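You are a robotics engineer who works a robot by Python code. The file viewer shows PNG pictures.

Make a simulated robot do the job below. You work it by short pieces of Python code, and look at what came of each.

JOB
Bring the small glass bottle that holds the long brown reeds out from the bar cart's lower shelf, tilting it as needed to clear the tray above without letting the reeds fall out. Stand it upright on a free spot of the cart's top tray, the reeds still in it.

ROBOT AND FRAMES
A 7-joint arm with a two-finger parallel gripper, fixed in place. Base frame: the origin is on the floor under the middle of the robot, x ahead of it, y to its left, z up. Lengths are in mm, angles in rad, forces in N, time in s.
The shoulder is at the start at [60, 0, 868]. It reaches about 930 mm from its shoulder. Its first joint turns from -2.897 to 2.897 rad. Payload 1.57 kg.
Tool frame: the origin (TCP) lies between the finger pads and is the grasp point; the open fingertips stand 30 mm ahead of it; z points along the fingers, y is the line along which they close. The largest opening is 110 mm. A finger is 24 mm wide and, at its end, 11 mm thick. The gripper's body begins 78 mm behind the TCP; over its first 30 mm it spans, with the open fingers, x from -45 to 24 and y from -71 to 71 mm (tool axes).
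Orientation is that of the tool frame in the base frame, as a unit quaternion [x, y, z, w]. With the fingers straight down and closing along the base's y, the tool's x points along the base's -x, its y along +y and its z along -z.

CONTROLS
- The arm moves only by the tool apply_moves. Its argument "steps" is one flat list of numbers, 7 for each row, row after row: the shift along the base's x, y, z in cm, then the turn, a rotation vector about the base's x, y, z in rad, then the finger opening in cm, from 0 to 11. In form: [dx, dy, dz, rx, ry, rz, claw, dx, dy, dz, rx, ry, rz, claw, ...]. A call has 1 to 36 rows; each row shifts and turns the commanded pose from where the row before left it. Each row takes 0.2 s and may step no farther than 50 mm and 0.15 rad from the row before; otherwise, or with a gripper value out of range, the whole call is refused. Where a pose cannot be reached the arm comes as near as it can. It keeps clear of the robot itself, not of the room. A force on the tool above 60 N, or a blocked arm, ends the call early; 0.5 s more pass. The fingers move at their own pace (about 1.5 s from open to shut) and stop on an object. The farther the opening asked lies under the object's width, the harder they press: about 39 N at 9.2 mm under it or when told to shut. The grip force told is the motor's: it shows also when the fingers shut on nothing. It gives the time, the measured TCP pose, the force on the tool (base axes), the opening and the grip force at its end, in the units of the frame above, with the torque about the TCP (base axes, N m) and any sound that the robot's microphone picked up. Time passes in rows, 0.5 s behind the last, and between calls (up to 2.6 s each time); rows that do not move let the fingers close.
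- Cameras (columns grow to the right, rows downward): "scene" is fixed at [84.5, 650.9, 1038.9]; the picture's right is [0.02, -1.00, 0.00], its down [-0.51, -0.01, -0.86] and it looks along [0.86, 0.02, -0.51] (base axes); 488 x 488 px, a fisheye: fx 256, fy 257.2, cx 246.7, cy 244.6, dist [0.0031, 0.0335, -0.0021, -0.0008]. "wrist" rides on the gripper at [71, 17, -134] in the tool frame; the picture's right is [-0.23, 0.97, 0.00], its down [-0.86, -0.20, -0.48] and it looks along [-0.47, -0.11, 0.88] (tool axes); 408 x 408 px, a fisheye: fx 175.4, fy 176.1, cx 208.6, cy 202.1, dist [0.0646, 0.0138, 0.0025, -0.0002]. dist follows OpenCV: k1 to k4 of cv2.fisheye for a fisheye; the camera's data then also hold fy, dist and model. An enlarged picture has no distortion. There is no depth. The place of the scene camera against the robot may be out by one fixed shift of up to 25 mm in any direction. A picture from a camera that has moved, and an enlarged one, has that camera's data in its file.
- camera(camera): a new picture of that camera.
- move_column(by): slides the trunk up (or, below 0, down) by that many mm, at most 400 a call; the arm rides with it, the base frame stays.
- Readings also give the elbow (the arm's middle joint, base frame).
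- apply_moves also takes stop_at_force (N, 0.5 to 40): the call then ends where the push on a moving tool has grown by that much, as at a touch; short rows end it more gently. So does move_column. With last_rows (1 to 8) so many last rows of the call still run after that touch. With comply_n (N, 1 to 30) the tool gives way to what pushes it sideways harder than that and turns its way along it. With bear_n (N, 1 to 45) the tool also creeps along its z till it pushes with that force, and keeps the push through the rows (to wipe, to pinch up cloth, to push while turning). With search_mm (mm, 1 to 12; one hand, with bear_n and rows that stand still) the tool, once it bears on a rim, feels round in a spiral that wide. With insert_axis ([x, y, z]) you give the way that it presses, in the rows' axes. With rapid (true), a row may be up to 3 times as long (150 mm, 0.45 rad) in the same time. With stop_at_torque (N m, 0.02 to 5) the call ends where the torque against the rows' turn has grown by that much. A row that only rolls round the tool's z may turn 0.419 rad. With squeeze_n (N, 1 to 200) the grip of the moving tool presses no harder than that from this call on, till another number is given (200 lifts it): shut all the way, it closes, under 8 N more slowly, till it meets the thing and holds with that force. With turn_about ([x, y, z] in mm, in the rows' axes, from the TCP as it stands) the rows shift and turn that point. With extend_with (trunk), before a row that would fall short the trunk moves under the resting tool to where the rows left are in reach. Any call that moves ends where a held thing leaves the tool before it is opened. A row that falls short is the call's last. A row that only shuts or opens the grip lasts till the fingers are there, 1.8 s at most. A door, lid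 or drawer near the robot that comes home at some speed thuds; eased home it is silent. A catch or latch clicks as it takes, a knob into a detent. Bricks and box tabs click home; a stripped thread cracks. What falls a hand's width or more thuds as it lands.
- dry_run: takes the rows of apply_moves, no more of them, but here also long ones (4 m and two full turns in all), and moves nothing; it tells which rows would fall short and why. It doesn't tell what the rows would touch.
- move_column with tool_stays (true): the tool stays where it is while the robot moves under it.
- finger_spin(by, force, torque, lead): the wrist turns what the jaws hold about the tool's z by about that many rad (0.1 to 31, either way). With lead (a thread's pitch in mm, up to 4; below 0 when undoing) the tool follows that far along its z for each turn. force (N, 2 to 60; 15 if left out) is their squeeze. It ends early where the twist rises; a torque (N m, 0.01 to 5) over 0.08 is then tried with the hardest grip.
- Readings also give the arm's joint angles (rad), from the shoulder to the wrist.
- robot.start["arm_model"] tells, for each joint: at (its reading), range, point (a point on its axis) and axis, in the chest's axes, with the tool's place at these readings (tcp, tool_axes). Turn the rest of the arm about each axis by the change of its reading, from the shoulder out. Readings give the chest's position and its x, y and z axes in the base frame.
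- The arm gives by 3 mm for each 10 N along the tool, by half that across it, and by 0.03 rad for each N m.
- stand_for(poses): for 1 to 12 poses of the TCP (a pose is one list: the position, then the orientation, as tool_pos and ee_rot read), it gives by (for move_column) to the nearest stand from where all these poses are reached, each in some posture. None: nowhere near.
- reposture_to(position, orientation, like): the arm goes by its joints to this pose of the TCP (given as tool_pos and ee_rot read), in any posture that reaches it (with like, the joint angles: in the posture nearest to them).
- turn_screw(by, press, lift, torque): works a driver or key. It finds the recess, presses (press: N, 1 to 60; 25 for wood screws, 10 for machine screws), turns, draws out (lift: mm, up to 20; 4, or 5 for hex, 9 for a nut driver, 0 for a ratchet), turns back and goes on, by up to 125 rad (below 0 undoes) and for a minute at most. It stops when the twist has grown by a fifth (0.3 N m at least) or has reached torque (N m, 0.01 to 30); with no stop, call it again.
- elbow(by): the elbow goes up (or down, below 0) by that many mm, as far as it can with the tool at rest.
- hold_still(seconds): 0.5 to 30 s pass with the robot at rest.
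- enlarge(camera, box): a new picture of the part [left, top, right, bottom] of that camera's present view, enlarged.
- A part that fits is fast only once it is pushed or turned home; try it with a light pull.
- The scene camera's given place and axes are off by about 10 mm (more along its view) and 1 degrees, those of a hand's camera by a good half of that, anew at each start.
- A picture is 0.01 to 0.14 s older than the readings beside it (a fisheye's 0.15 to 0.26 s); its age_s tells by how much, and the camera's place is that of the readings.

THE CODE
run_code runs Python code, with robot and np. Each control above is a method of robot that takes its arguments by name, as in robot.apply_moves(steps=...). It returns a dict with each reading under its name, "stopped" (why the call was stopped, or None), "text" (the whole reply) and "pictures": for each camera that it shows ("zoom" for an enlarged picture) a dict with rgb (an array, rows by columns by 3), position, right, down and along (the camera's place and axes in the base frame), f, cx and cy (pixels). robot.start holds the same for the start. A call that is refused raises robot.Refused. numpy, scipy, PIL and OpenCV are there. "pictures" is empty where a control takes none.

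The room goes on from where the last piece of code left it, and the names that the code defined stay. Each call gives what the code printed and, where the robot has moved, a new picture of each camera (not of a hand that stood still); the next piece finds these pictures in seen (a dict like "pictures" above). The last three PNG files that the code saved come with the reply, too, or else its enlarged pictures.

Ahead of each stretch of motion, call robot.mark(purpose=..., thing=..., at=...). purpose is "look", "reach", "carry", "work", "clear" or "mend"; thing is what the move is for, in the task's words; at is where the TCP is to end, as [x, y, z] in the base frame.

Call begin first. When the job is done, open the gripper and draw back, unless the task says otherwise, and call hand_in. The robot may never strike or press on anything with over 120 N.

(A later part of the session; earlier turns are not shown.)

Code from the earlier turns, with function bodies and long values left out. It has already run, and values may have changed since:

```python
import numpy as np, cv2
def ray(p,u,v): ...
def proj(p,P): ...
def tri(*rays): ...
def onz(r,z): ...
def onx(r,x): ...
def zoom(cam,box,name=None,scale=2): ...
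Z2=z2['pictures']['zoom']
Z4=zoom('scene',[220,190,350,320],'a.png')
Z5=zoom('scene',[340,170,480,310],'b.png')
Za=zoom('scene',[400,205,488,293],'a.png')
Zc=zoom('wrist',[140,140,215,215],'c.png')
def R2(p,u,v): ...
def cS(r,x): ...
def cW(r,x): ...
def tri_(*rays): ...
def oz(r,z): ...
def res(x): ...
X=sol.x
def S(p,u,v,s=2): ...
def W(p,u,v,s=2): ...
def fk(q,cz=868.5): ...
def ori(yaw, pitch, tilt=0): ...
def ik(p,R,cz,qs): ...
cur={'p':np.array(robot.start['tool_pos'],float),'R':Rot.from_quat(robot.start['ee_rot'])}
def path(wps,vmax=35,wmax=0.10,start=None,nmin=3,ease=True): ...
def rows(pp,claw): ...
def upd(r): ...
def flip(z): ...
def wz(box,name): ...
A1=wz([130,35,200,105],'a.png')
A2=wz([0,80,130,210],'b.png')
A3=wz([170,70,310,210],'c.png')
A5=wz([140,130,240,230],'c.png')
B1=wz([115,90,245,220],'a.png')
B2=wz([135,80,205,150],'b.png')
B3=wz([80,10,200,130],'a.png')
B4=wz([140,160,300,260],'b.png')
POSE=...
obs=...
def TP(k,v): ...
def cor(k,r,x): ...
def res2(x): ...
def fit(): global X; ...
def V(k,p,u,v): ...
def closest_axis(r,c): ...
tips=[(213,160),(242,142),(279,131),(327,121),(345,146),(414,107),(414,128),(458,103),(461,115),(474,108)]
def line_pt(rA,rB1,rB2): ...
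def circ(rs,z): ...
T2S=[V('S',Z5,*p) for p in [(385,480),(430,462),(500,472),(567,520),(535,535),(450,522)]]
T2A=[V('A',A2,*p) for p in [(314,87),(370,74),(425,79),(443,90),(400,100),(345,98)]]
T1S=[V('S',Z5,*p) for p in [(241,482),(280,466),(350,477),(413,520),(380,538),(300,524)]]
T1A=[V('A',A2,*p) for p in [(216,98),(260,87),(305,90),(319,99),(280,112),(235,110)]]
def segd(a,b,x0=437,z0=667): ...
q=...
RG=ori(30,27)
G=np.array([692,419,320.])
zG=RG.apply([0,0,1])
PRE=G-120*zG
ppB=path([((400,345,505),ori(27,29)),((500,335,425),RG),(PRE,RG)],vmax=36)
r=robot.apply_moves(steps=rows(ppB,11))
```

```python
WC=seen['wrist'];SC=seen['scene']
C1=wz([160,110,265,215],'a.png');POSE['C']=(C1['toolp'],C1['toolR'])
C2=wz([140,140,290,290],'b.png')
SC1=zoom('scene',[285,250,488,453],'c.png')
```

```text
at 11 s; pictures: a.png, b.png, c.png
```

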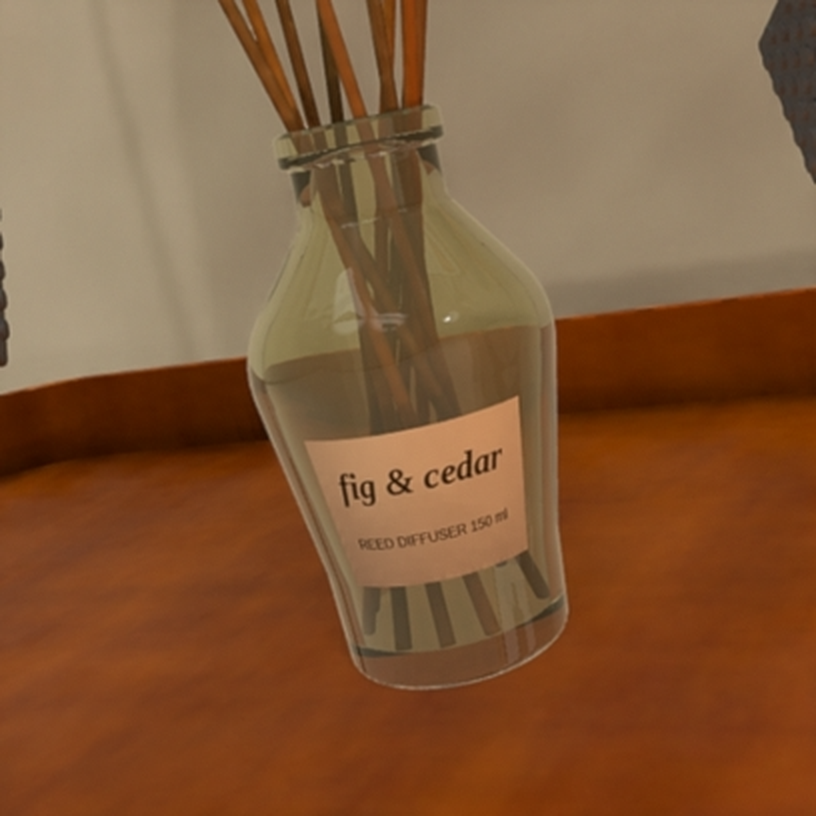

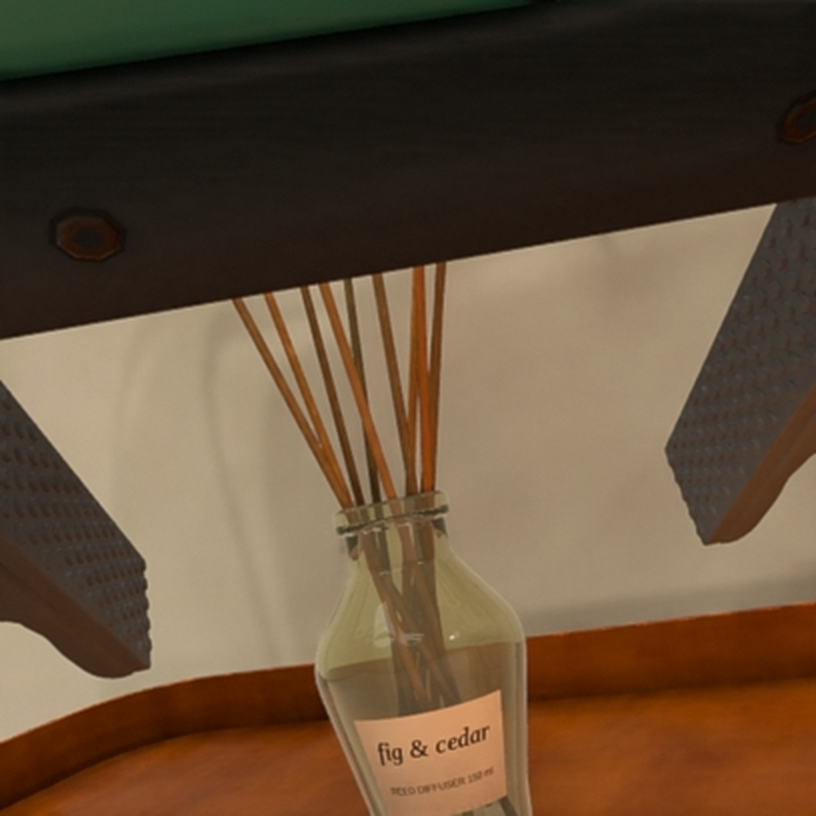

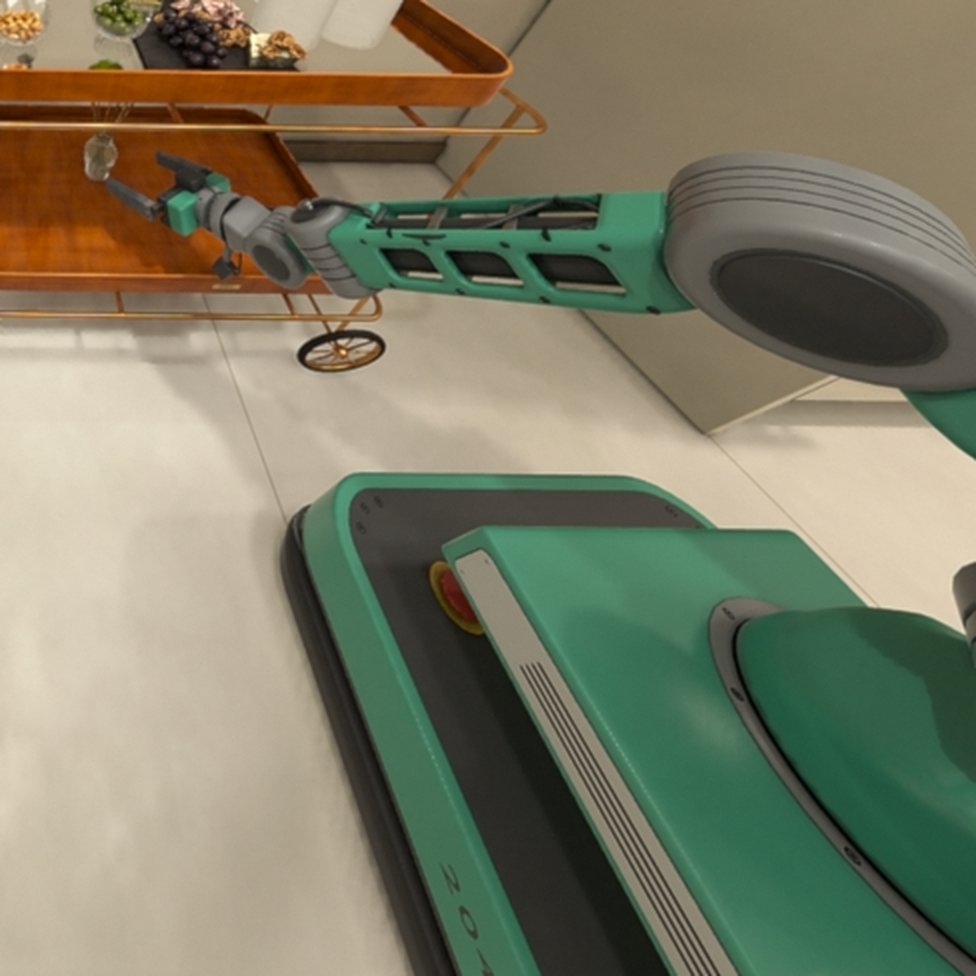

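```python
obs['label'].append(('C',R2(C1,400,482)))
obs['neck']=[('S',ray(Z2,238,270)),('B',R2(B2,339,205)),('C',R2(C1,357,124))]
obs['labTL']=[('B',R2(B2,335,414)),('C',R2(C1,304,441)),('A',R2(A1,373,523))]
obs['labTR']=[('B',R2(B2,452,381)),('C',R2(C1,518,396))]
fit()
c=tri_(*[cor(a,b,X) for a,b in obs['neck']])[:2]
for n,uv in {'baseL':(357,665),'baseR':(568,615),'midL':(322,570),'midR':(559,510),'m2L':(278,460),'m2R':(558,410),'shL':(247,372),'shR':(555,325),'sh2L':(252,328),'sh2R':(545,290),'sh3L':(275,275),'sh3R':(500,238),'nkL':(297,205),'nkR':(445,180),'lipL':(274,142),'lipR':(441,112)}.items():
    print(n,closest_axis(V('C',C1,*uv),c))
for z in (250,253,256,259): print(z,circ([V('C',C1,*p) for p in [(360,673),(385,686),(420,690),(470,684),(520,667),(555,643),(568,622)]],z))
print('low rim top',line_pt(V('0',Zc,605,562),V('B',B3,10,380),V('B',B3,600,473)), 'back',line_pt(V('C',C1,700,302),V('B',B1,200,497),V('B',B1,800,475)),line_pt(V('C',C1,700,405),V('B',B1,200,538),V('B',B1,800,524)))
print('rail',line_pt(V('A',A1,400,265),V('B',B4,100,398),V('B',B4,760,230)),'under',onx(V('B',B4,500,308),437))
for uv in tips: print('tip',closest_axis(V('B',B1,*uv),c),end=' ')
```

```text
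[-18.3467  -6.5423  28.1324  -0.0088   0.0014  -0.0219  -5.1502  -3.8169   7.0121  -0.0006   0.0098   0.0052] 21.333227409215944 179
s1 (array([232. , 165.4, 252.2]), [0.1, 0.1])
s2 (array([226.9, 185.5, 251.7]), [0.0, 0.0])
s3 (array([211. , 201.4, 251.3]), [0.0, 0.0])
hub (array([456. ,  -9.4,  70.4]), [0.7, 0.7])
plate (array([470.2, 249.5, 265.4]), [0.2, 0.3, 0.2])
lowR (array([437.6, 143.8, 238.9]), [0.7, 0.6, 0.8])
lowL (array([439.6, 426.5, 238.6]), [1.0, 1.0, 3.1, 2.4])
c1 (array([162.5, 189.7, 682.4]), [0.1, 0.1])
c2 (array([162.8, 188.1, 639. ]), [0.0, 0.0])
btn (array([161.7, 130.8, 252.9]), [0.3, 0.3])
cross (array([436.8, 425.3, 669. ]), [0.5, 1.0, 0.7])
crossR (array([429.1, 151. , 676.9]), [1.3, 1.9, 0.8])
label (array([666.2, 412.8, 303.9]), [1.3, 2.4, 1.5, 0.4])
neck (array([690.1, 419.3, 368.9]), [0.3, 0.6, 0.5])
C (array([744.9, 550.4, 825.4]), [0.3, 0.3])
knob (array([731.3, 448.2, 814. ]), [0.2, 0.2])
labTL (array([666. , 430.6, 312.7]), [2.3, 0.9, 1.6])
labTR (array([677.1, 391.5, 314.6]), [0.1, 0.1])
S [-0.1  0.1 -0.3] S [-0.1  0.2 -0.4] S [-1.2 -1.  -0.6] S [-0.6 -0.4 -0.2] S [-1.6 -2.6  0.2] B [-0.4  0.6  0.7] B [-0.   0.4  0.1] 
baseL (21.9, 264.4)
baseR (-21.4, 264.1)
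midL (24.8, 284.5)
midR (-24.0, 285.2)
m2L (28.7, 307.8)
m2R (-28.0, 305.0)
shL (31.1, 326.1)
shR (-30.9, 321.8)
sh2L (28.4, 334.3)
sh2R (-30.4, 329.1)
sh3L (21.9, 343.4)
sh3R (-23.7, 341.0)
nkL (14.8, 356.0)
nkR (-15.3, 354.6)
lipL (16.7, 369.3)
lipR (-17.3, 368.2)
250 (array([720.7, 435.4]), np.float64(24.8), np.float64(0.1))
253 (array([714.4, 432.2]), np.float64(24.2), np.float64(0.1))
256 (array([708.1, 428.9]), np.float64(23.6), np.float64(0.1))
259 (array([701.8, 425.6]), np.float64(23.0), np.float64(0.1))
low rim top [476.1 249.6 286.2] back [847.6 396.5 292.8] [842.5 401.9 262.3]
rail [437.5 359.6 667.8] under [437.  384.7 664.1]
tip (73.3, 579.6) tip (55.8, 585.8) tip (34.8, 587.6) tip (8.0, 587.8) tip (1.1, 572.4) tip (-39.2, 586.7) tip (-37.1, 575.5) tip (-62.0, 584.8) tip (-62.4, 578.2) tip (-69.6, 580.8)
at 11 s; pictures: none, as the robot has not moved
```

```python
G=np.array([690.5,419.5,324.])
ppC=path([(G,RG)],vmax=22)
n=len(ppC)-1
robot.mark(purpose='reach',thing='small glass bottle with the reeds',at=[float(x) for x in G])
r=robot.apply_moves(steps=rows(ppC,np.linspace(10.6,8.6,n)));upd(r)
```

```text
time_s: 13.1
tool_pos: [688.4, 423.3, 324.9]
ee_rot: [-0.221, 0.824, 0.134, 0.504]
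ft_force: [-0.5, 0.0, 0.2]
moment: [0.03, -0.01, 0.01]
opening: 86.4
gripper_force: 0.0
joint angles: [-0.637, 0.833, 0.569, 1.044, 0.112, -0.398, 0.094]
elbow: [284.2, 164.4, 696.6]
joints allow a turn about the tool's z of: [2.793, -2.967]
trunk travel left (down, up): [-5.0, 585.0]
chest position: [0.0, 1.1, 599.5]
chest axes: [[1.0, 0.0, 0.0], [0.0, 1.0, -0.0001], [0.0, 0.0001, 1.0]]
at 13 s; pictures: scene, wrist
```

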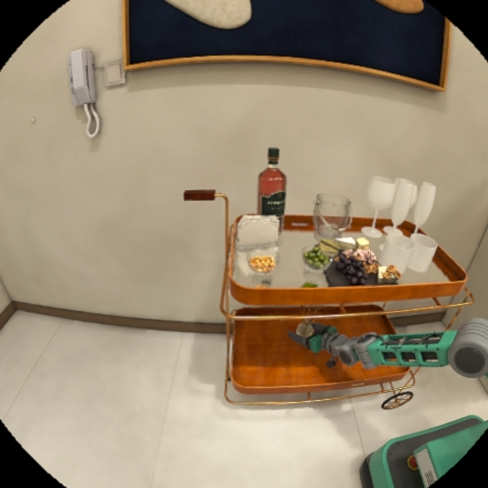

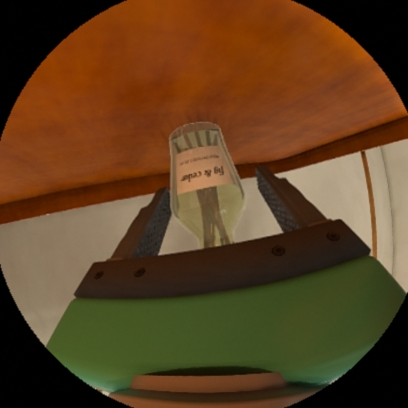

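```python
D1=wz([145,110,285,250],'a.png');POSE['D']=(D1['toolp'],D1['toolR'])
SD1=zoom('scene',[275,295,375,395],'b.png')
```

```text
at 13 s; pictures: a.png, b.png
```

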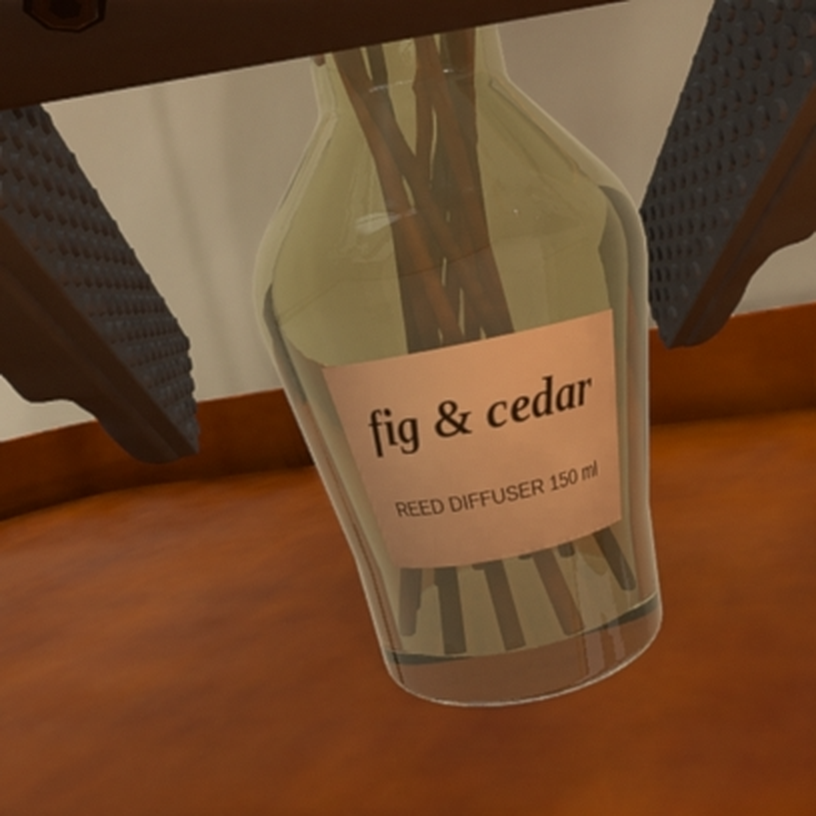

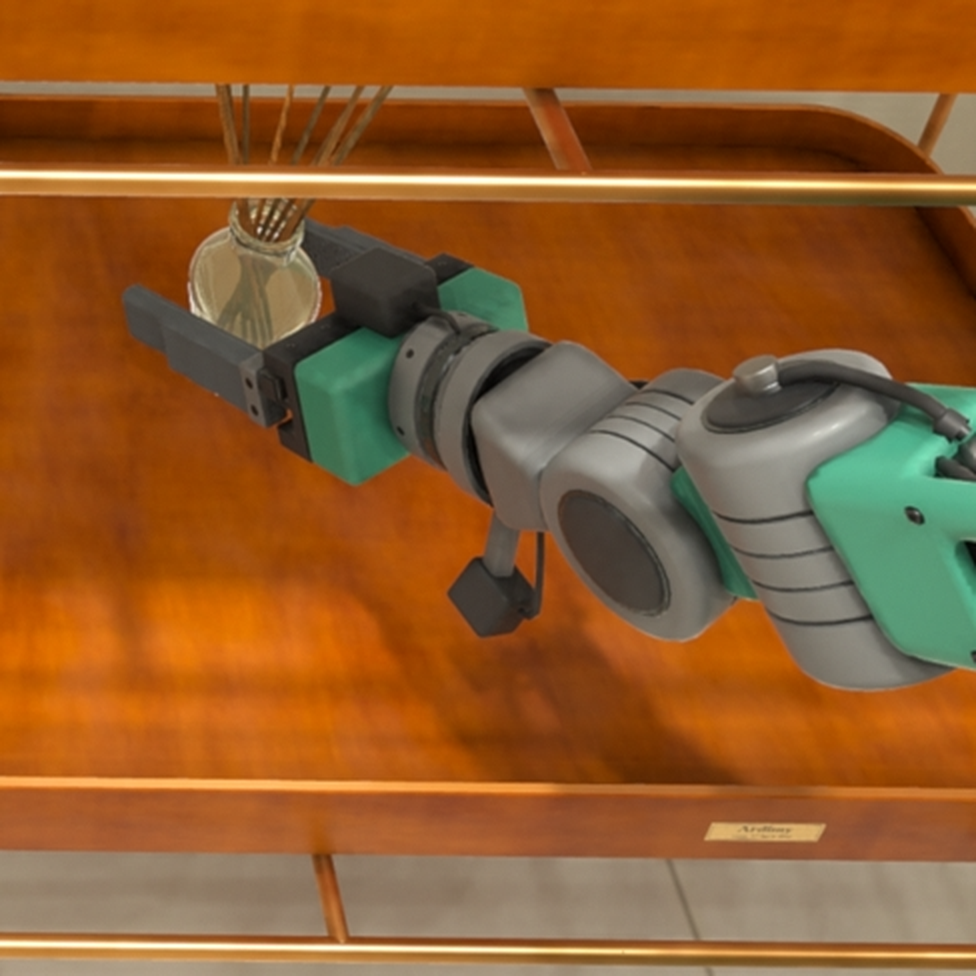

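```python
obs['label'].append(('D',R2(D1,453,418)))
obs['labTL'].append(('D',R2(D1,322,367)));obs['labTR'].append(('D',R2(D1,612,309)))
for k in ('label','labTL','labTR'): print(k,tri(*[cor(a,b,X) for a,b in obs[k] if a in 'CD']),tri(*[cor(a,b,X) for a,b in obs[k]]))
for n,uv in {'baseL':(385,668),'baseR':(662,612),'shL':(253,285),'shR':(649,240),'nkL':(318,105),'nkR':(505,70)}.items():
    print(n,closest_axis(V('D',D1,*uv),c))
pD,RDd=POSE['D']
print('axis in tool',RDd.inv().apply(np.r_[c,324]-pD))
for z in (260,263,266): print(z,circ([V('D',D1,*p) for p in [(395,683),(430,700),(490,707),(560,697),(620,672),(655,640)]],z))
print('rim top by scene',onx(V('S',SD1,500,781),474),onx(V('S',SD1,500,781),477),'plate',onx(V('S',SD1,766,832),470))
```

```text
label (array([671.7, 416.3, 302.5]), [0.3, 0.3]) (array([666. , 413. , 303.9]), [1.2, 2.4, 1.5, 0.4, 0.9])
labTL (array([666.1, 431.8, 313.3]), [0.5, 0.5]) (array([665.1, 430.6, 313.2]), [2.5, 0.4, 1.8, 1.0])
labTR (array([684.5, 394.5, 312.8]), [0.0, 0.0]) (array([678.7, 392.3, 313.7]), [0.5, 0.7, 0.8])
baseL (23.9, 264.5)
baseR (-20.7, 264.0)
shL (31.7, 326.9)
shR (-30.3, 321.3)
nkL (16.3, 352.9)
nkR (-14.0, 352.3)
axis in tool [ 1.07334238 -4.31516021 -0.10292373]
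260 (array([696.8, 423.6]), np.float64(22.8), np.float64(0.3))
263 (array([690.1, 420.7]), np.float64(21.7), np.float64(0.3))
266 (array([683.3, 417.7]), np.float64(20.6), np.float64(0.3))
rim top by scene [474.  361.6 294.4] [477.  359.5 288.7] plate [470.  249.2 265.7]
at 13 s; pictures: none, as the robot has not moved
```

```python
cmd=np.array([689.4,421.9,326.1])
robot.mark(purpose='reach',thing='small glass bottle with the reeds',at=[690.5,419.8,324.5])
d=np.array([1.9,-3.2,-0.6]);cmd=cmd+d
r=robot.apply_moves(steps=list(d/10)+[0,0,0,7.8]+[0,0,0,0,0,0,7.2]+[0,0,0,0,0,0,0]+[0,0,0,0,0,0,0],squeeze_n=24);upd(r)
```

```text
time_s: 14.6
tool_pos: [690.0, 421.2, 323.7]
ee_rot: [-0.221, 0.824, 0.133, 0.504]
ft_force: [0.3, 0.1, 0.9]
mean force: [0.25, -0.23, 0.26]
moment: [0.01, 0.02, 0.01]
opening: 62.5
gripper_force: 22.6
joint angles: [-0.628, 0.834, 0.569, 1.044, 0.105, -0.398, 0.087]
elbow: [283.1, 162.9, 693.9]
joints allow a turn about the tool's z of: [2.793, -2.967]
trunk travel left (down, up): [-5.0, 585.0]
chest position: [0.0, 1.1, 599.5]
chest axes: [[1.0, -0.0001, 0.0], [0.0001, 1.0, -0.0001], [0.0, 0.0001, 1.0]]
at 15 s; pictures: scene, wrist
```

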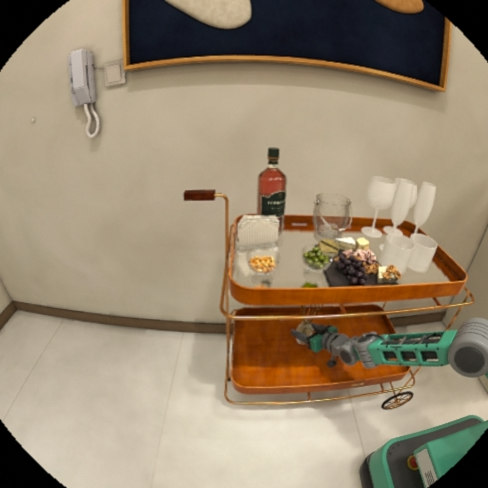

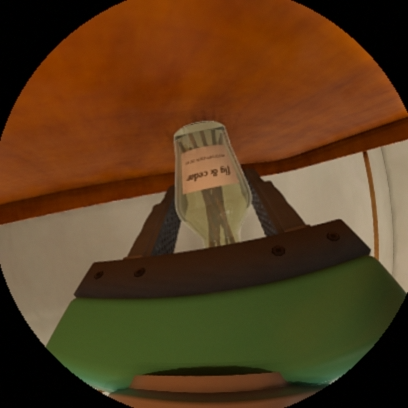

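```python
E0=wz([145,110,285,250],'a.png')
G0=cur['p'].copy();RG0=cur['R']
ppE=path([((689,419,343),RG),((660,418,370),RG),((590,417,378),RG)],vmax=18,start=(cmd,RG))
print([p.round() for p,_ in ppE])
robot.mark(purpose='carry',thing='small glass bottle with the reeds',at=[590,417,377])
r=robot.apply_moves(steps=rows(ppE,0));upd(r);cmd=ppE[-1][0]
E1=wz([145,110,285,250],'b.png')
SE1=zoom('scene',[275,285,385,395],'c.png')
```

```text
[array([691., 419., 326.]), array([691., 419., 328.]), array([690., 419., 337.]), array([687., 419., 348.]), array([676., 419., 361.]), array([661., 418., 370.]), array([647., 418., 373.]), array([633., 417., 375.]), array([616., 417., 377.]), array([602., 417., 378.]), array([593., 417., 378.]), array([590., 417., 378.])]
time_s: 17.2
tool_pos: [589.9, 415.9, 376.8]
ee_rot: [-0.221, 0.825, 0.132, 0.504]
ft_force: [0.1, 0.0, -2.1]
moment: [0.03, 0.0, 0.01]
opening: 62.5
gripper_force: 22.5
joint angles: [-0.778, 0.443, 0.696, 1.412, 0.26, -0.482, 0.237]
elbow: [220.8, 157.9, 771.7]
joints allow a turn about the tool's z of: [2.793, -3.142]
trunk travel left (down, up): [-5.0, 585.0]
chest position: [0.1, 1.1, 599.5]
chest axes: [[1.0, 0.0, -0.0001], [0.0, 1.0, -0.0002], [0.0001, 0.0002, 1.0]]
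at 17 s; pictures: scene, wrist, a.png, b.png, c.png
```

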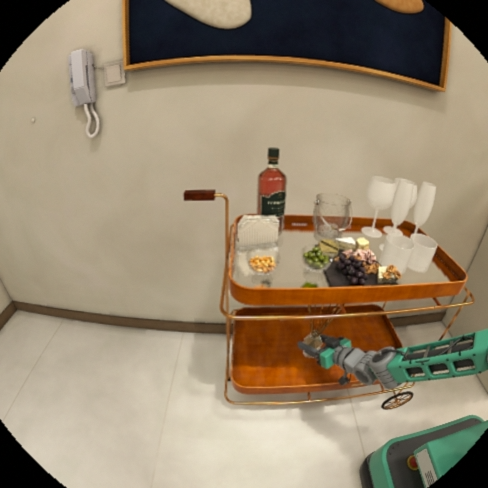

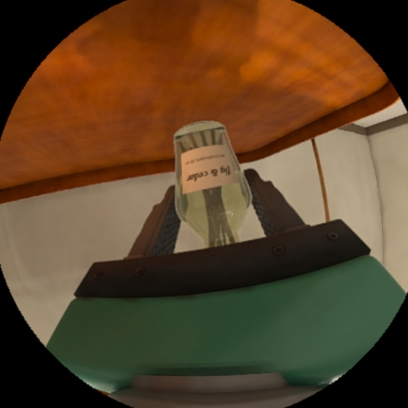

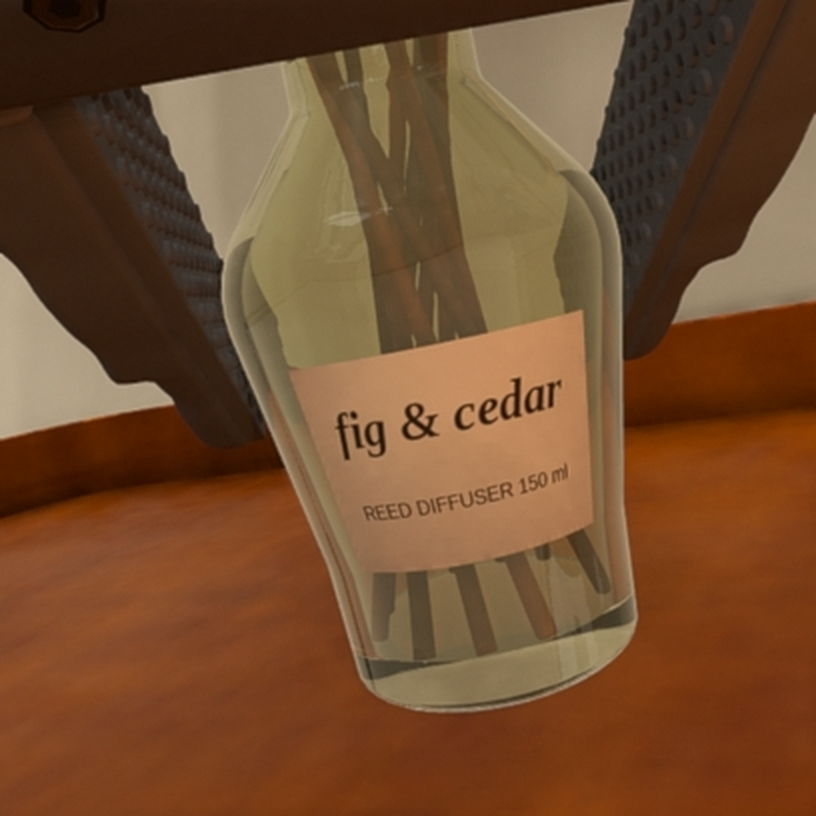

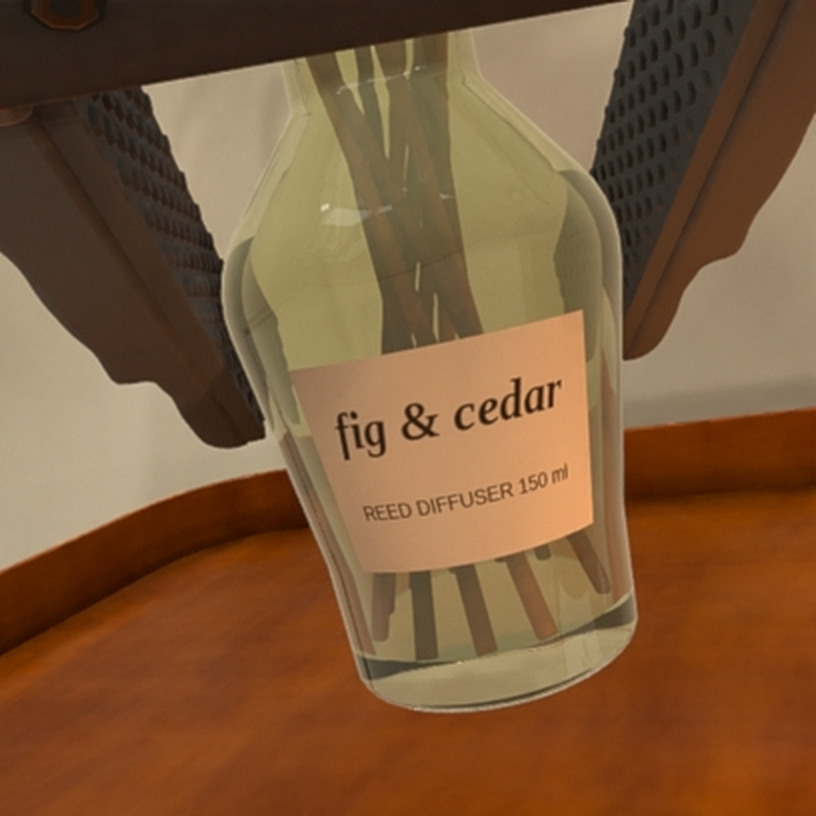

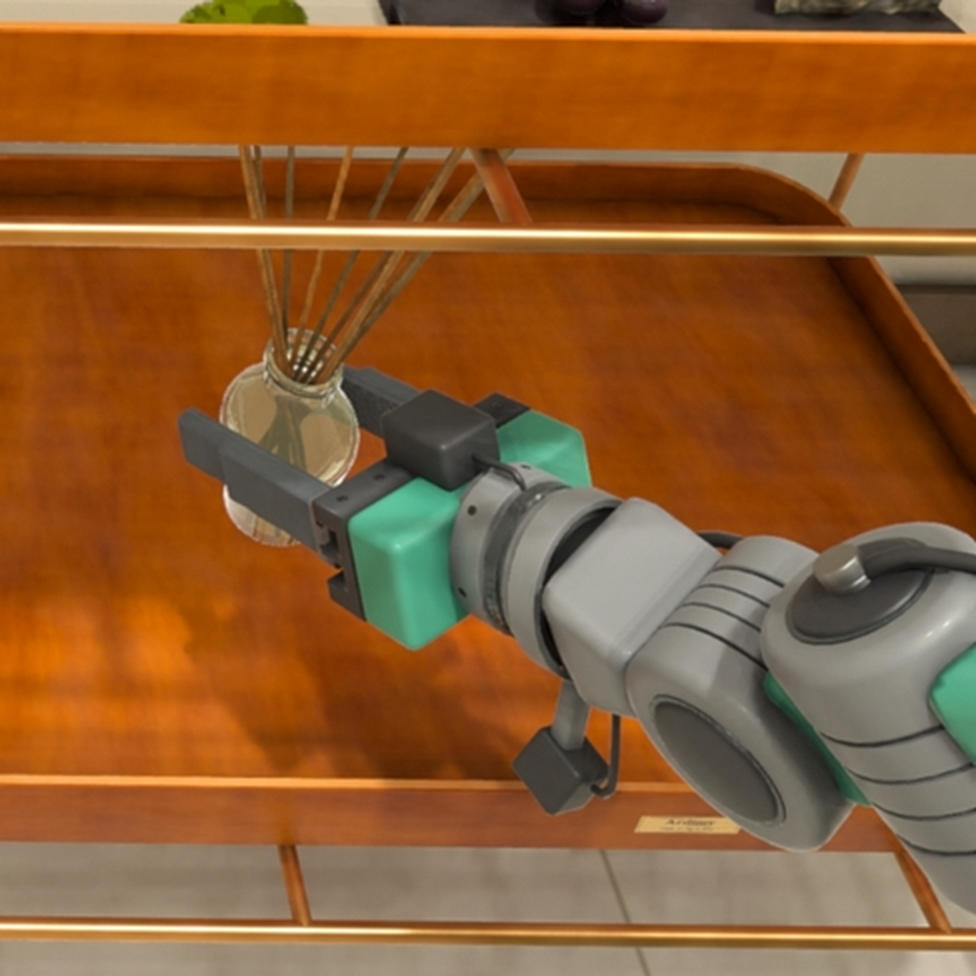

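```python
ppF=path([((470,422,378),RG),((370,436,378),RG),((322,445,384),RG)],vmax=26,start=(cmd,RG))
print(len(ppF)-1,[p.round() for p,_ in ppF])
HOV=np.array([515,85,815.])
ppG=path([((320,445,520),RG),((325,435,690),RG),((350,360,800),RG),((420,215,835),RG),((480,115,832),RG),(HOV,RG)],vmax=34,start=ppF[-1])
print(len(ppG)-1,[p.round() for p,_ in ppG])
allp=ppF[::2]+ppG[::2][1:]
print(len(allp))
print(robot.dry_run(steps=rows(ppF,0))['text'])
print(robot.dry_run(steps=rows(allp+[(np.array([525,83,748.]),RG)],0))['text'])
q=np.array(cur['r']['joint angles'])
for p,R in allp:
    q,e=ik(p,R,599.5,q);pts=fk(q,599.5)[2];print(p.round(),q.round(2),pts[3].round(),pts[5].round(),round(e,1))
```

```text
14 [array([590., 417., 378.]), array([586., 417., 378.]), array([574., 417., 378.]), array([553., 418., 378.]), array([528., 419., 378.]), array([504., 420., 378.]), array([479., 421., 378.]), array([455., 423., 378.]), array([431., 426., 378.]), array([406., 430., 378.]), array([382., 434., 378.]), array([358., 438., 379.]), array([338., 442., 381.]), array([326., 444., 383.]), array([322., 445., 384.])]
26 [array([322., 445., 384.]), array([322., 445., 390.]), array([321., 445., 406.]), array([321., 445., 434.]), array([320., 445., 468.]), array([320., 445., 502.]), array([320., 445., 535.]), array([320., 444., 570.]), array([321., 443., 604.]), array([322., 440., 638.]), array([324., 437., 671.]), array([326., 433., 702.]), array([330., 420., 734.]), array([337., 399., 765.]), array([344., 375., 790.]), array([353., 352., 804.]), array([365., 325., 815.]), array([379., 295., 824.]), array([395., 263., 831.]), array([411., 232., 834.]), array([427., 202., 835.]), array([443., 172., 835.]), array([460., 142., 834.]), array([479., 116., 832.]), array([498.,  98., 825.]), array([511.,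  88., 818.]), array([515.,  85., 815.])]
21
every row is in reach
would fall short: row 17, 18, 19, 20, 21 (row 17: the arm would meet the robot's body; short by 48.0 mm and 0.0 rad; another posture of the arm reaches the last pose; with extend_with the robot looks for a place from which the rows are in reach)
[590. 417. 378.] [-0.78  0.44  0.69  1.41  0.25 -0.48  0.24] [220. 157. 773.] [402. 309. 488.] 0.0
[574. 417. 378.] [-0.81  0.41  0.71  1.45  0.29 -0.5   0.27] [212. 158. 777.] [386. 309. 488.] 0.0
[528. 419. 378.] [-0.91  0.33  0.75  1.54  0.39 -0.52  0.38] [188. 163. 788.] [341. 310. 488.] 0.0
[479. 421. 378.] [-1.03  0.26  0.8   1.62  0.52 -0.52  0.53] [160. 168. 795.] [292. 313. 488.] 0.0
[431. 426. 378.] [-1.18  0.22  0.84  1.68  0.66 -0.48  0.68] [132. 173. 798.] [243. 318. 488.] 0.0
[382. 434. 378.] [-1.33  0.19  0.87  1.7   0.78 -0.41  0.82] [103. 179. 797.] [194. 326. 488.] 0.0
[338. 442. 381.] [-1.48  0.18  0.88  1.71  0.87 -0.32  0.93] [ 77. 181. 798.] [150. 334. 492.] 0.0
[322. 445. 384.] [-1.53  0.17  0.88  1.71  0.9  -0.28  0.96] [ 67. 181. 798.] [134. 337. 494.] 0.0
[321. 445. 406.] [-1.53  0.11  0.86  1.76  0.89 -0.25  0.92] [ 67. 167. 814.] [134. 337. 517.] 0.0
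[320. 445. 468.] [-1.53 -0.05  0.77  1.85  0.87 -0.16  0.81] [ 65. 124. 848.] [133. 337. 578.] 0.0
[320. 445. 535.] [-1.53 -0.18  0.68  1.9   0.85 -0.04  0.67] [ 63.  79. 873.] [133. 337. 646.] 0.0
[321. 443. 604.] [-1.52 -0.28  0.58  1.9   0.85  0.08  0.52] [ 62.  38. 888.] [134. 334. 715.] 0.0
[324. 437. 671.] [-1.52 -0.34  0.49  1.87  0.87  0.2   0.38] [ 60.   7. 896.] [136. 329. 781.] 0.0
[330. 420. 734.] [-1.5  -0.4   0.41  1.83  0.89  0.31  0.23] [ 58. -23. 900.] [143. 311. 844.] 0.0
[344. 375. 790.] [-1.43 -0.51  0.34  1.84  0.87  0.41  0.08] [ 51. -66. 897.] [157. 267. 900.] 0.0
[365. 325. 815.] [-1.3  -0.63  0.3   1.89  0.77  0.47 -0.  ] [  31. -103.  886.] [177. 217. 925.] 0.0
[395. 263. 831.] [-0.98 -0.75  0.27  1.95  0.48  0.56 -0.05] [ -21. -121.  870.] [207. 155. 941.] 0.0
[427. 202. 835.] [-0.45 -0.79  0.26  1.98 -0.07  0.6   0.01] [-84. -70. 862.] [239.  94. 945.] 0.0
[460. 142. 834.] [ 0.04 -0.72  0.24  1.95 -0.6   0.55  0.06] [-81.   6. 874.] [273.  34. 944.] 0.0
[498.  98. 825.] [ 0.26 -0.59  0.26  1.87 -0.8   0.49  0.02] [-38.  26. 890.] [311. -11. 935.] 0.0
[515.  85. 815.] [ 0.3  -0.54  0.28  1.85 -0.81  0.46 -0.02] [-20.  24. 895.] [327. -23. 925.] 0.0
at 17 s; pictures: scene, wrist
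```

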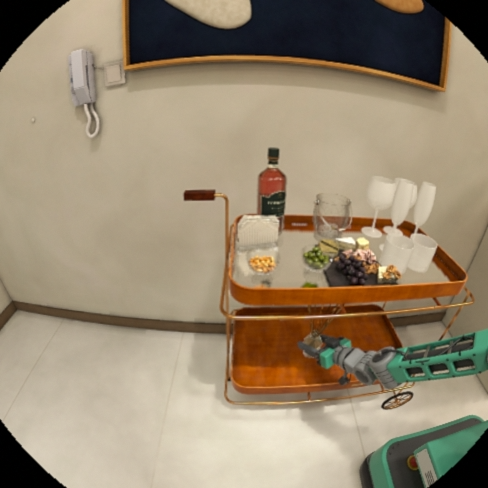

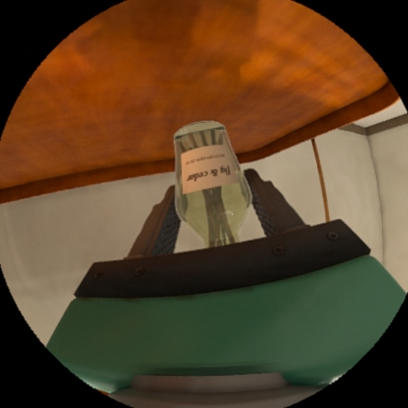

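```python
def test(wps,H,label):
    w=[(np.array(p,float)-[0,0,H],ori(y,27)) for p,y in wps]
    pp=path(w,vmax=48,start=ppF[-1],ease=False)
    allp=[ppF[0],ppF[7]]+pp
    if len(allp)>37: allp=[ppF[0],ppF[7]]+pp[::2]+[pp[-1]]
    print(label,H,len(allp)-1,robot.dry_run(steps=rows(allp,0))['text'][:200])
wide=[((325,435,720),30),((380,390,830),30),((460,280,850),30),((500,160,840),30),((520,88,810),30),((525,83,748),30),((440,35,800),30)]
wide2=[((325,435,720),30),((380,390,830),30),((460,280,850),25),((500,160,840),20),((520,88,810),20),((525,83,748),20),((440,50,800),20)]
mid=[((325,435,740),30),((370,360,815),30),((440,240,830),30),((490,140,825),30),((520,88,810),30),((525,83,748),30),((440,35,800),30)]
for H in (0,150,270,340):
    test(wide,H,'wide');test(mid,H,'mid')
```

```text
wide 0 23 would fall short: row 23 (row 23: the arm would meet the robot's body; short by 40.0 mm and 0.0 rad; the last pose is in reach with the trunk moved by 200.0 mm; with extend_with the robot looks for a 
mid 0 22 would fall short: row 15, 16, 17, 18, 19, 20, 21, 22 (row 15: the arm would meet the robot's body; short by 26.0 mm and 0.0 rad; the last pose is in reach with the trunk moved by 200.0 mm; with extend
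wide 150 20 would fall short: row 20 (row 20: the arm would meet the robot's body; short by 16.0 mm and 0.0 rad; the last pose is in reach with the trunk moved by 50.0 mm; with extend_with the robot looks for a p
mid 150 19 would fall short: row 12, 13, 14, 15, 16, 17, 18, 19 (row 12: the arm would meet the robot's body; short by 20.0 mm and 0.0 rad; the last pose is in reach with the trunk moved by 50.0 mm; with extend_
wide 270 17 every row is in reach
mid 270 17 every row is in reach
wide 340 16 every row is in reach
mid 340 15 every row is in reach
at 17 s; pictures: scene, wrist
```

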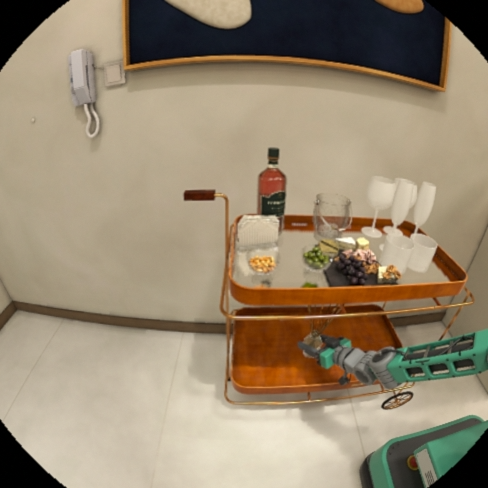

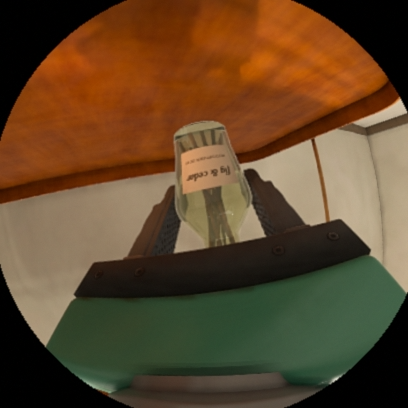

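```python
robot.mark(purpose='carry',thing='small glass bottle with the reeds',at=[322,445,384])
r=robot.apply_moves(steps=rows(ppF,0));upd(r);cmd=ppF[-1][0]
SF1=zoom('scene',[295,300,445,450],'a.png')
F1=wz([145,110,285,250],'b.png')
```

```text
time_s: 20.4
tool_pos: [323.5, 443.8, 383.9]
ee_rot: [-0.221, 0.824, 0.133, 0.504]
ft_force: [0.0, 0.1, -2.1]
moment: [-0.03, 0.0, -0.04]
opening: 62.5
gripper_force: 21.6
joint angles: [-1.529, 0.171, 0.885, 1.714, 0.902, -0.279, 0.96]
elbow: [68.0, 181.6, 795.6]
joints allow a turn about the tool's z of: [2.094, -4.014]
trunk travel left (down, up): [-5.0, 585.0]
chest position: [0.0, 1.1, 599.5]
chest axes: [[1.0, 0.0, 0.0], [0.0, 1.0, -0.0003], [0.0, 0.0003, 1.0]]
at 20 s; pictures: scene, wrist, a.png, b.png
```

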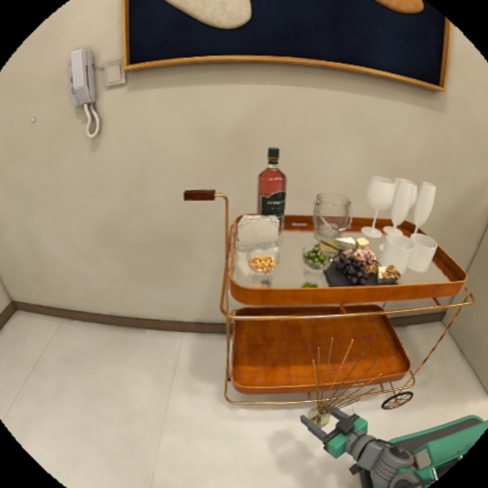

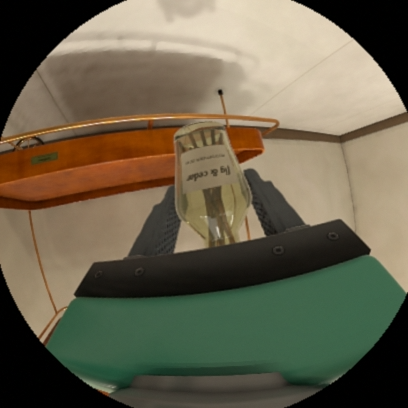

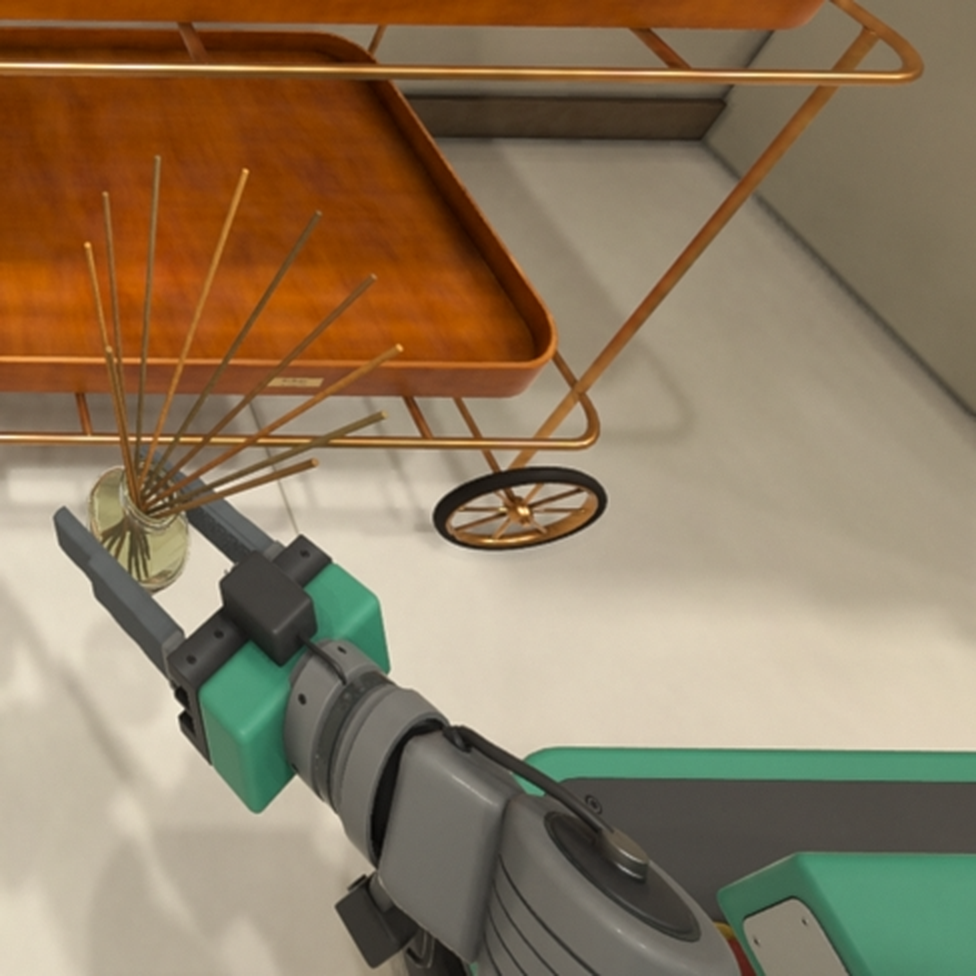

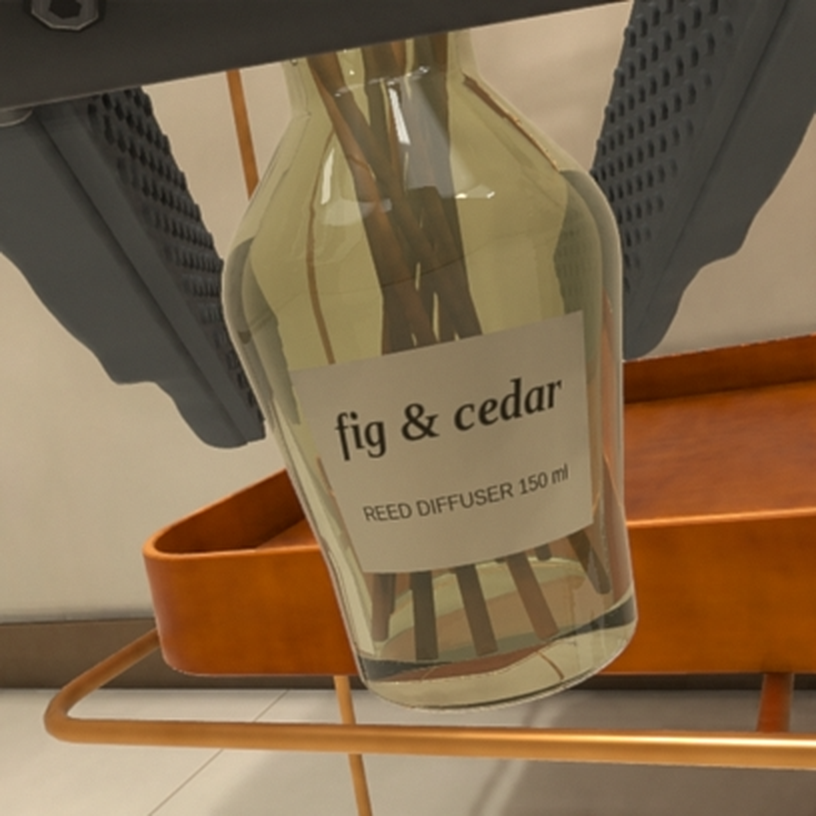

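```python
T=np.array([oz(V('S',SF1,*uv),641) for uv in [(157,157),(246,170),(319,212),(374,277),(401,347),(385,415),(316,463),(105,193),(87,243),(109,348)]])
print(T.round())
if T[:,0].max()<412:
    robot.mark(purpose='carry',thing='small glass bottle with the reeds',at=[323,444,684])
    r=robot.move_column(by=300);upd(r)
```

```text
[[399. 459. 641.]
 [391. 413. 641.]
 [366. 384. 641.]
 [330. 373. 641.]
 [297. 378. 641.]
 [268. 401. 641.]
 [249. 439. 641.]
 [376. 494. 641.]
 [347. 511. 641.]
 [295. 513. 641.]]
time_s: 24.6
tool_pos: [322.9, 445.8, 682.5]
ee_rot: [-0.221, 0.824, 0.133, 0.504]
ft_force: [0.1, 0.2, -2.1]
moment: [0.01, -0.02, -0.01]
opening: 62.5
gripper_force: 22.1
joint angles: [-1.529, 0.208, 0.813, 1.759, 0.902, -0.288, 0.967]
elbow: [70.3, 183.2, 1096.2]
trunk travel left (down, up): [-305.0, 285.0]
chest position: [-0.8, 0.0, 895.6]
chest axes: [[1.0, 0.0, 0.0], [0.0, 1.0, -0.0002], [0.0, 0.0002, 1.0]]
at 25 s; pictures: scene, wrist
```

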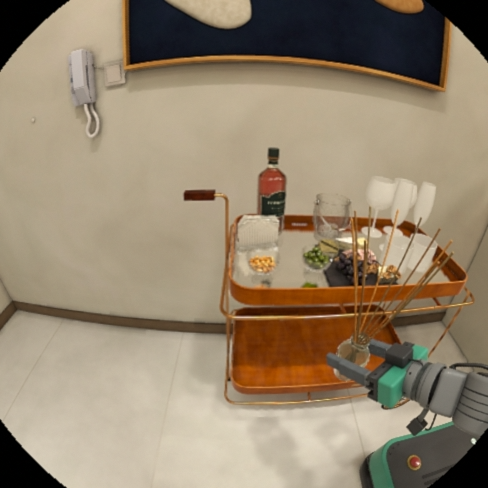

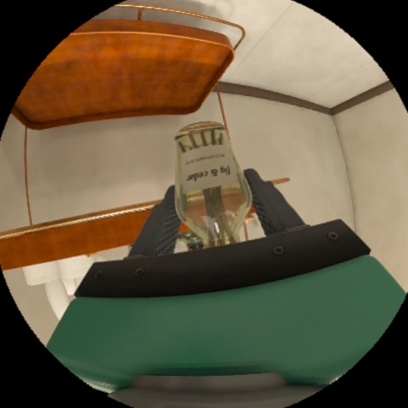

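```python
T2S=[V('S',Z5,*p) for p in [(385,480),(430,462),(500,472),(567,520),(535,535),(450,522)]]
T2A=[V('A',A2,*p) for p in [(314,87),(370,74),(425,79),(443,90),(400,100),(345,98)]]
for z in (768,772,776): print(z,circ(T2S,z),circ(T2A,z))
for z in (688,692,696): print(z,'t2 base',circ([V('A',A2,*p) for p in [(333,172),(360,189),(410,197),(445,193),(454,181)]],z))
print('olive foot',tri(V('S',Z4,670,637),V('A',A3,604,425)))
for z in (722,726):
    print(z,'rim A',[oz(V('A',A2,*p),z)[:2].round() for p in [(400,229),(650,232),(740,231),(772,218),(765,200),(700,174),(600,137)]])
    print(z,'rim S',[oz(V('S',Za,*p),z)[:2].round() for p in [(200,723),(500,726),(620,727),(665,720),(540,582),(345,455)]])
HOV=np.array([520,88,810.])
ppG=path([((330,430,760),RG),((370,355,820),RG),((440,235,832),RG),((490,135,828),RG),(HOV,RG)],vmax=32,start=(cur['p'],RG))
print(len(ppG)-1,[p.round() for p,_ in ppG])
print(robot.dry_run(steps=rows(ppG+[(np.array([524,85,775.]),RG),(np.array([524,85,745.]),RG),(np.array([490,65,770.]),RG),(np.array([455,45,790.]),RG),(np.array([420,30,810.]),RG)],0))['text'])
```

```text
768 (array([604.8, 138. ]), np.float64(43.6), np.float64(1.8)) (array([611.7, 139.4]), np.float64(42.2), np.float64(1.0))
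772 (array([597.6, 144.7]), np.float64(43.0), np.float64(1.7)) (array([599.5, 144.7]), np.float64(41.0), np.float64(1.0))
776 (array([590.3, 151.5]), np.float64(42.4), np.float64(1.7)) (array([587.3, 150. ]), np.float64(39.8), np.float64(1.0))
688 t2 base (array([603.3, 142.6]), np.float64(40.1), np.float64(0.5))
692 t2 base (array([595.7, 145.8]), np.float64(39.3), np.float64(0.4))
696 t2 base (array([588.2, 149.1]), np.float64(38.6), np.float64(0.4))
olive foot (array([547.5, 480.4, 695.3]), [1.4, 1.4])
722 rim A [array([471., 198.]), array([469.,  94.]), array([470.,  63.]), array([481.,  42.]), array([497.,  28.]), array([525.,  24.]), array([581.,  21.])]
722 rim S [array([470., 217.]), array([469., 112.]), array([469.,  70.]), array([473.,  50.]), array([557.,  19.]), array([657.,  20.])]
726 rim A [array([465., 201.]), array([463.,  99.]), array([464.,  68.]), array([475.,  48.]), array([490.,  34.]), array([518.,  31.]), array([573.,  28.])]
726 rim S [array([465., 222.]), array([465., 118.]), array([465.,  76.]), array([469.,  57.]), array([552.,  26.]), array([650.,  27.])]
19 [array([323., 446., 682.]), array([323., 446., 688.]), array([324., 444., 705.]), array([326., 439., 732.]), array([330., 431., 758.]), array([337., 416., 781.]), array([349., 393., 802.]), array([364., 366., 817.]), array([378., 341., 823.]), array([393., 316., 826.]), array([409., 289., 829.]), array([425., 261., 831.]), array([440., 234., 832.]), array([454., 207., 832.]), array([468., 178., 831.]), array([481., 151., 829.]), array([496., 125., 826.]), array([509., 104., 818.]), array([517.,  92., 812.]), array([520.,  88., 810.])]
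every row is in reach
at 25 s; pictures: scene, wrist
```

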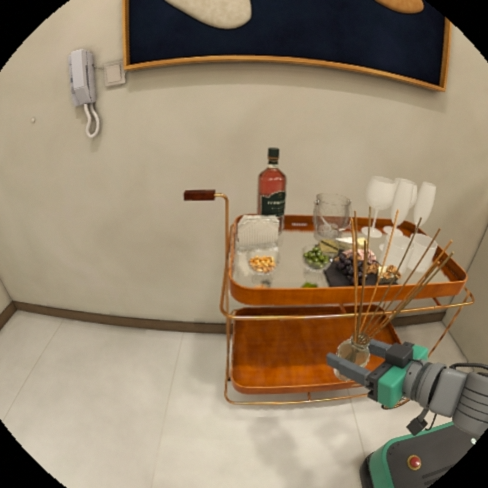

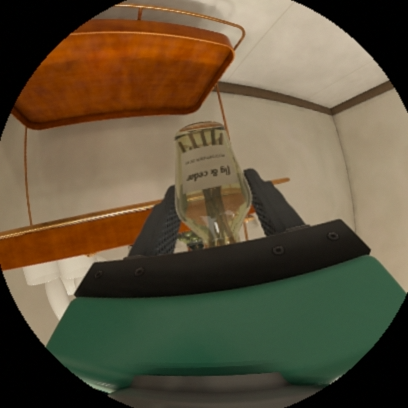

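```python
robot.mark(purpose='carry',thing='small glass bottle with the reeds',at=[520,88,810])
r=robot.apply_moves(steps=rows(ppG,0));upd(r);cmd=HOV.copy()
H1=wz([90,30,330,270],'a.png');POSE['H']=(H1['toolp'],H1['toolR'])
SH1=zoom('scene',[390,195,488,310],'b.png')
```

```text
time_s: 28.8
tool_pos: [519.2, 88.1, 811.2]
ee_rot: [-0.22, 0.824, 0.133, 0.504]
ft_force: [0.7, 0.2, -2.4]
moment: [0.0, 0.01, 0.04]
opening: 62.5
gripper_force: 22.3
joint angles: [0.26, -0.349, 0.632, 2.21, -0.698, -0.232, -0.618]
elbow: [87.1, -8.9, 1177.9]
joints allow a turn about the tool's z of: [3.665, -2.443]
trunk travel left (down, up): [-305.0, 285.0]
chest position: [-0.5, 0.5, 892.2]
chest axes: [[1.0, 0.0, -0.0002], [0.0, 1.0, 0.0], [0.0002, 0.0, 1.0]]
at 29 s; pictures: scene, wrist, a.png, b.png
```

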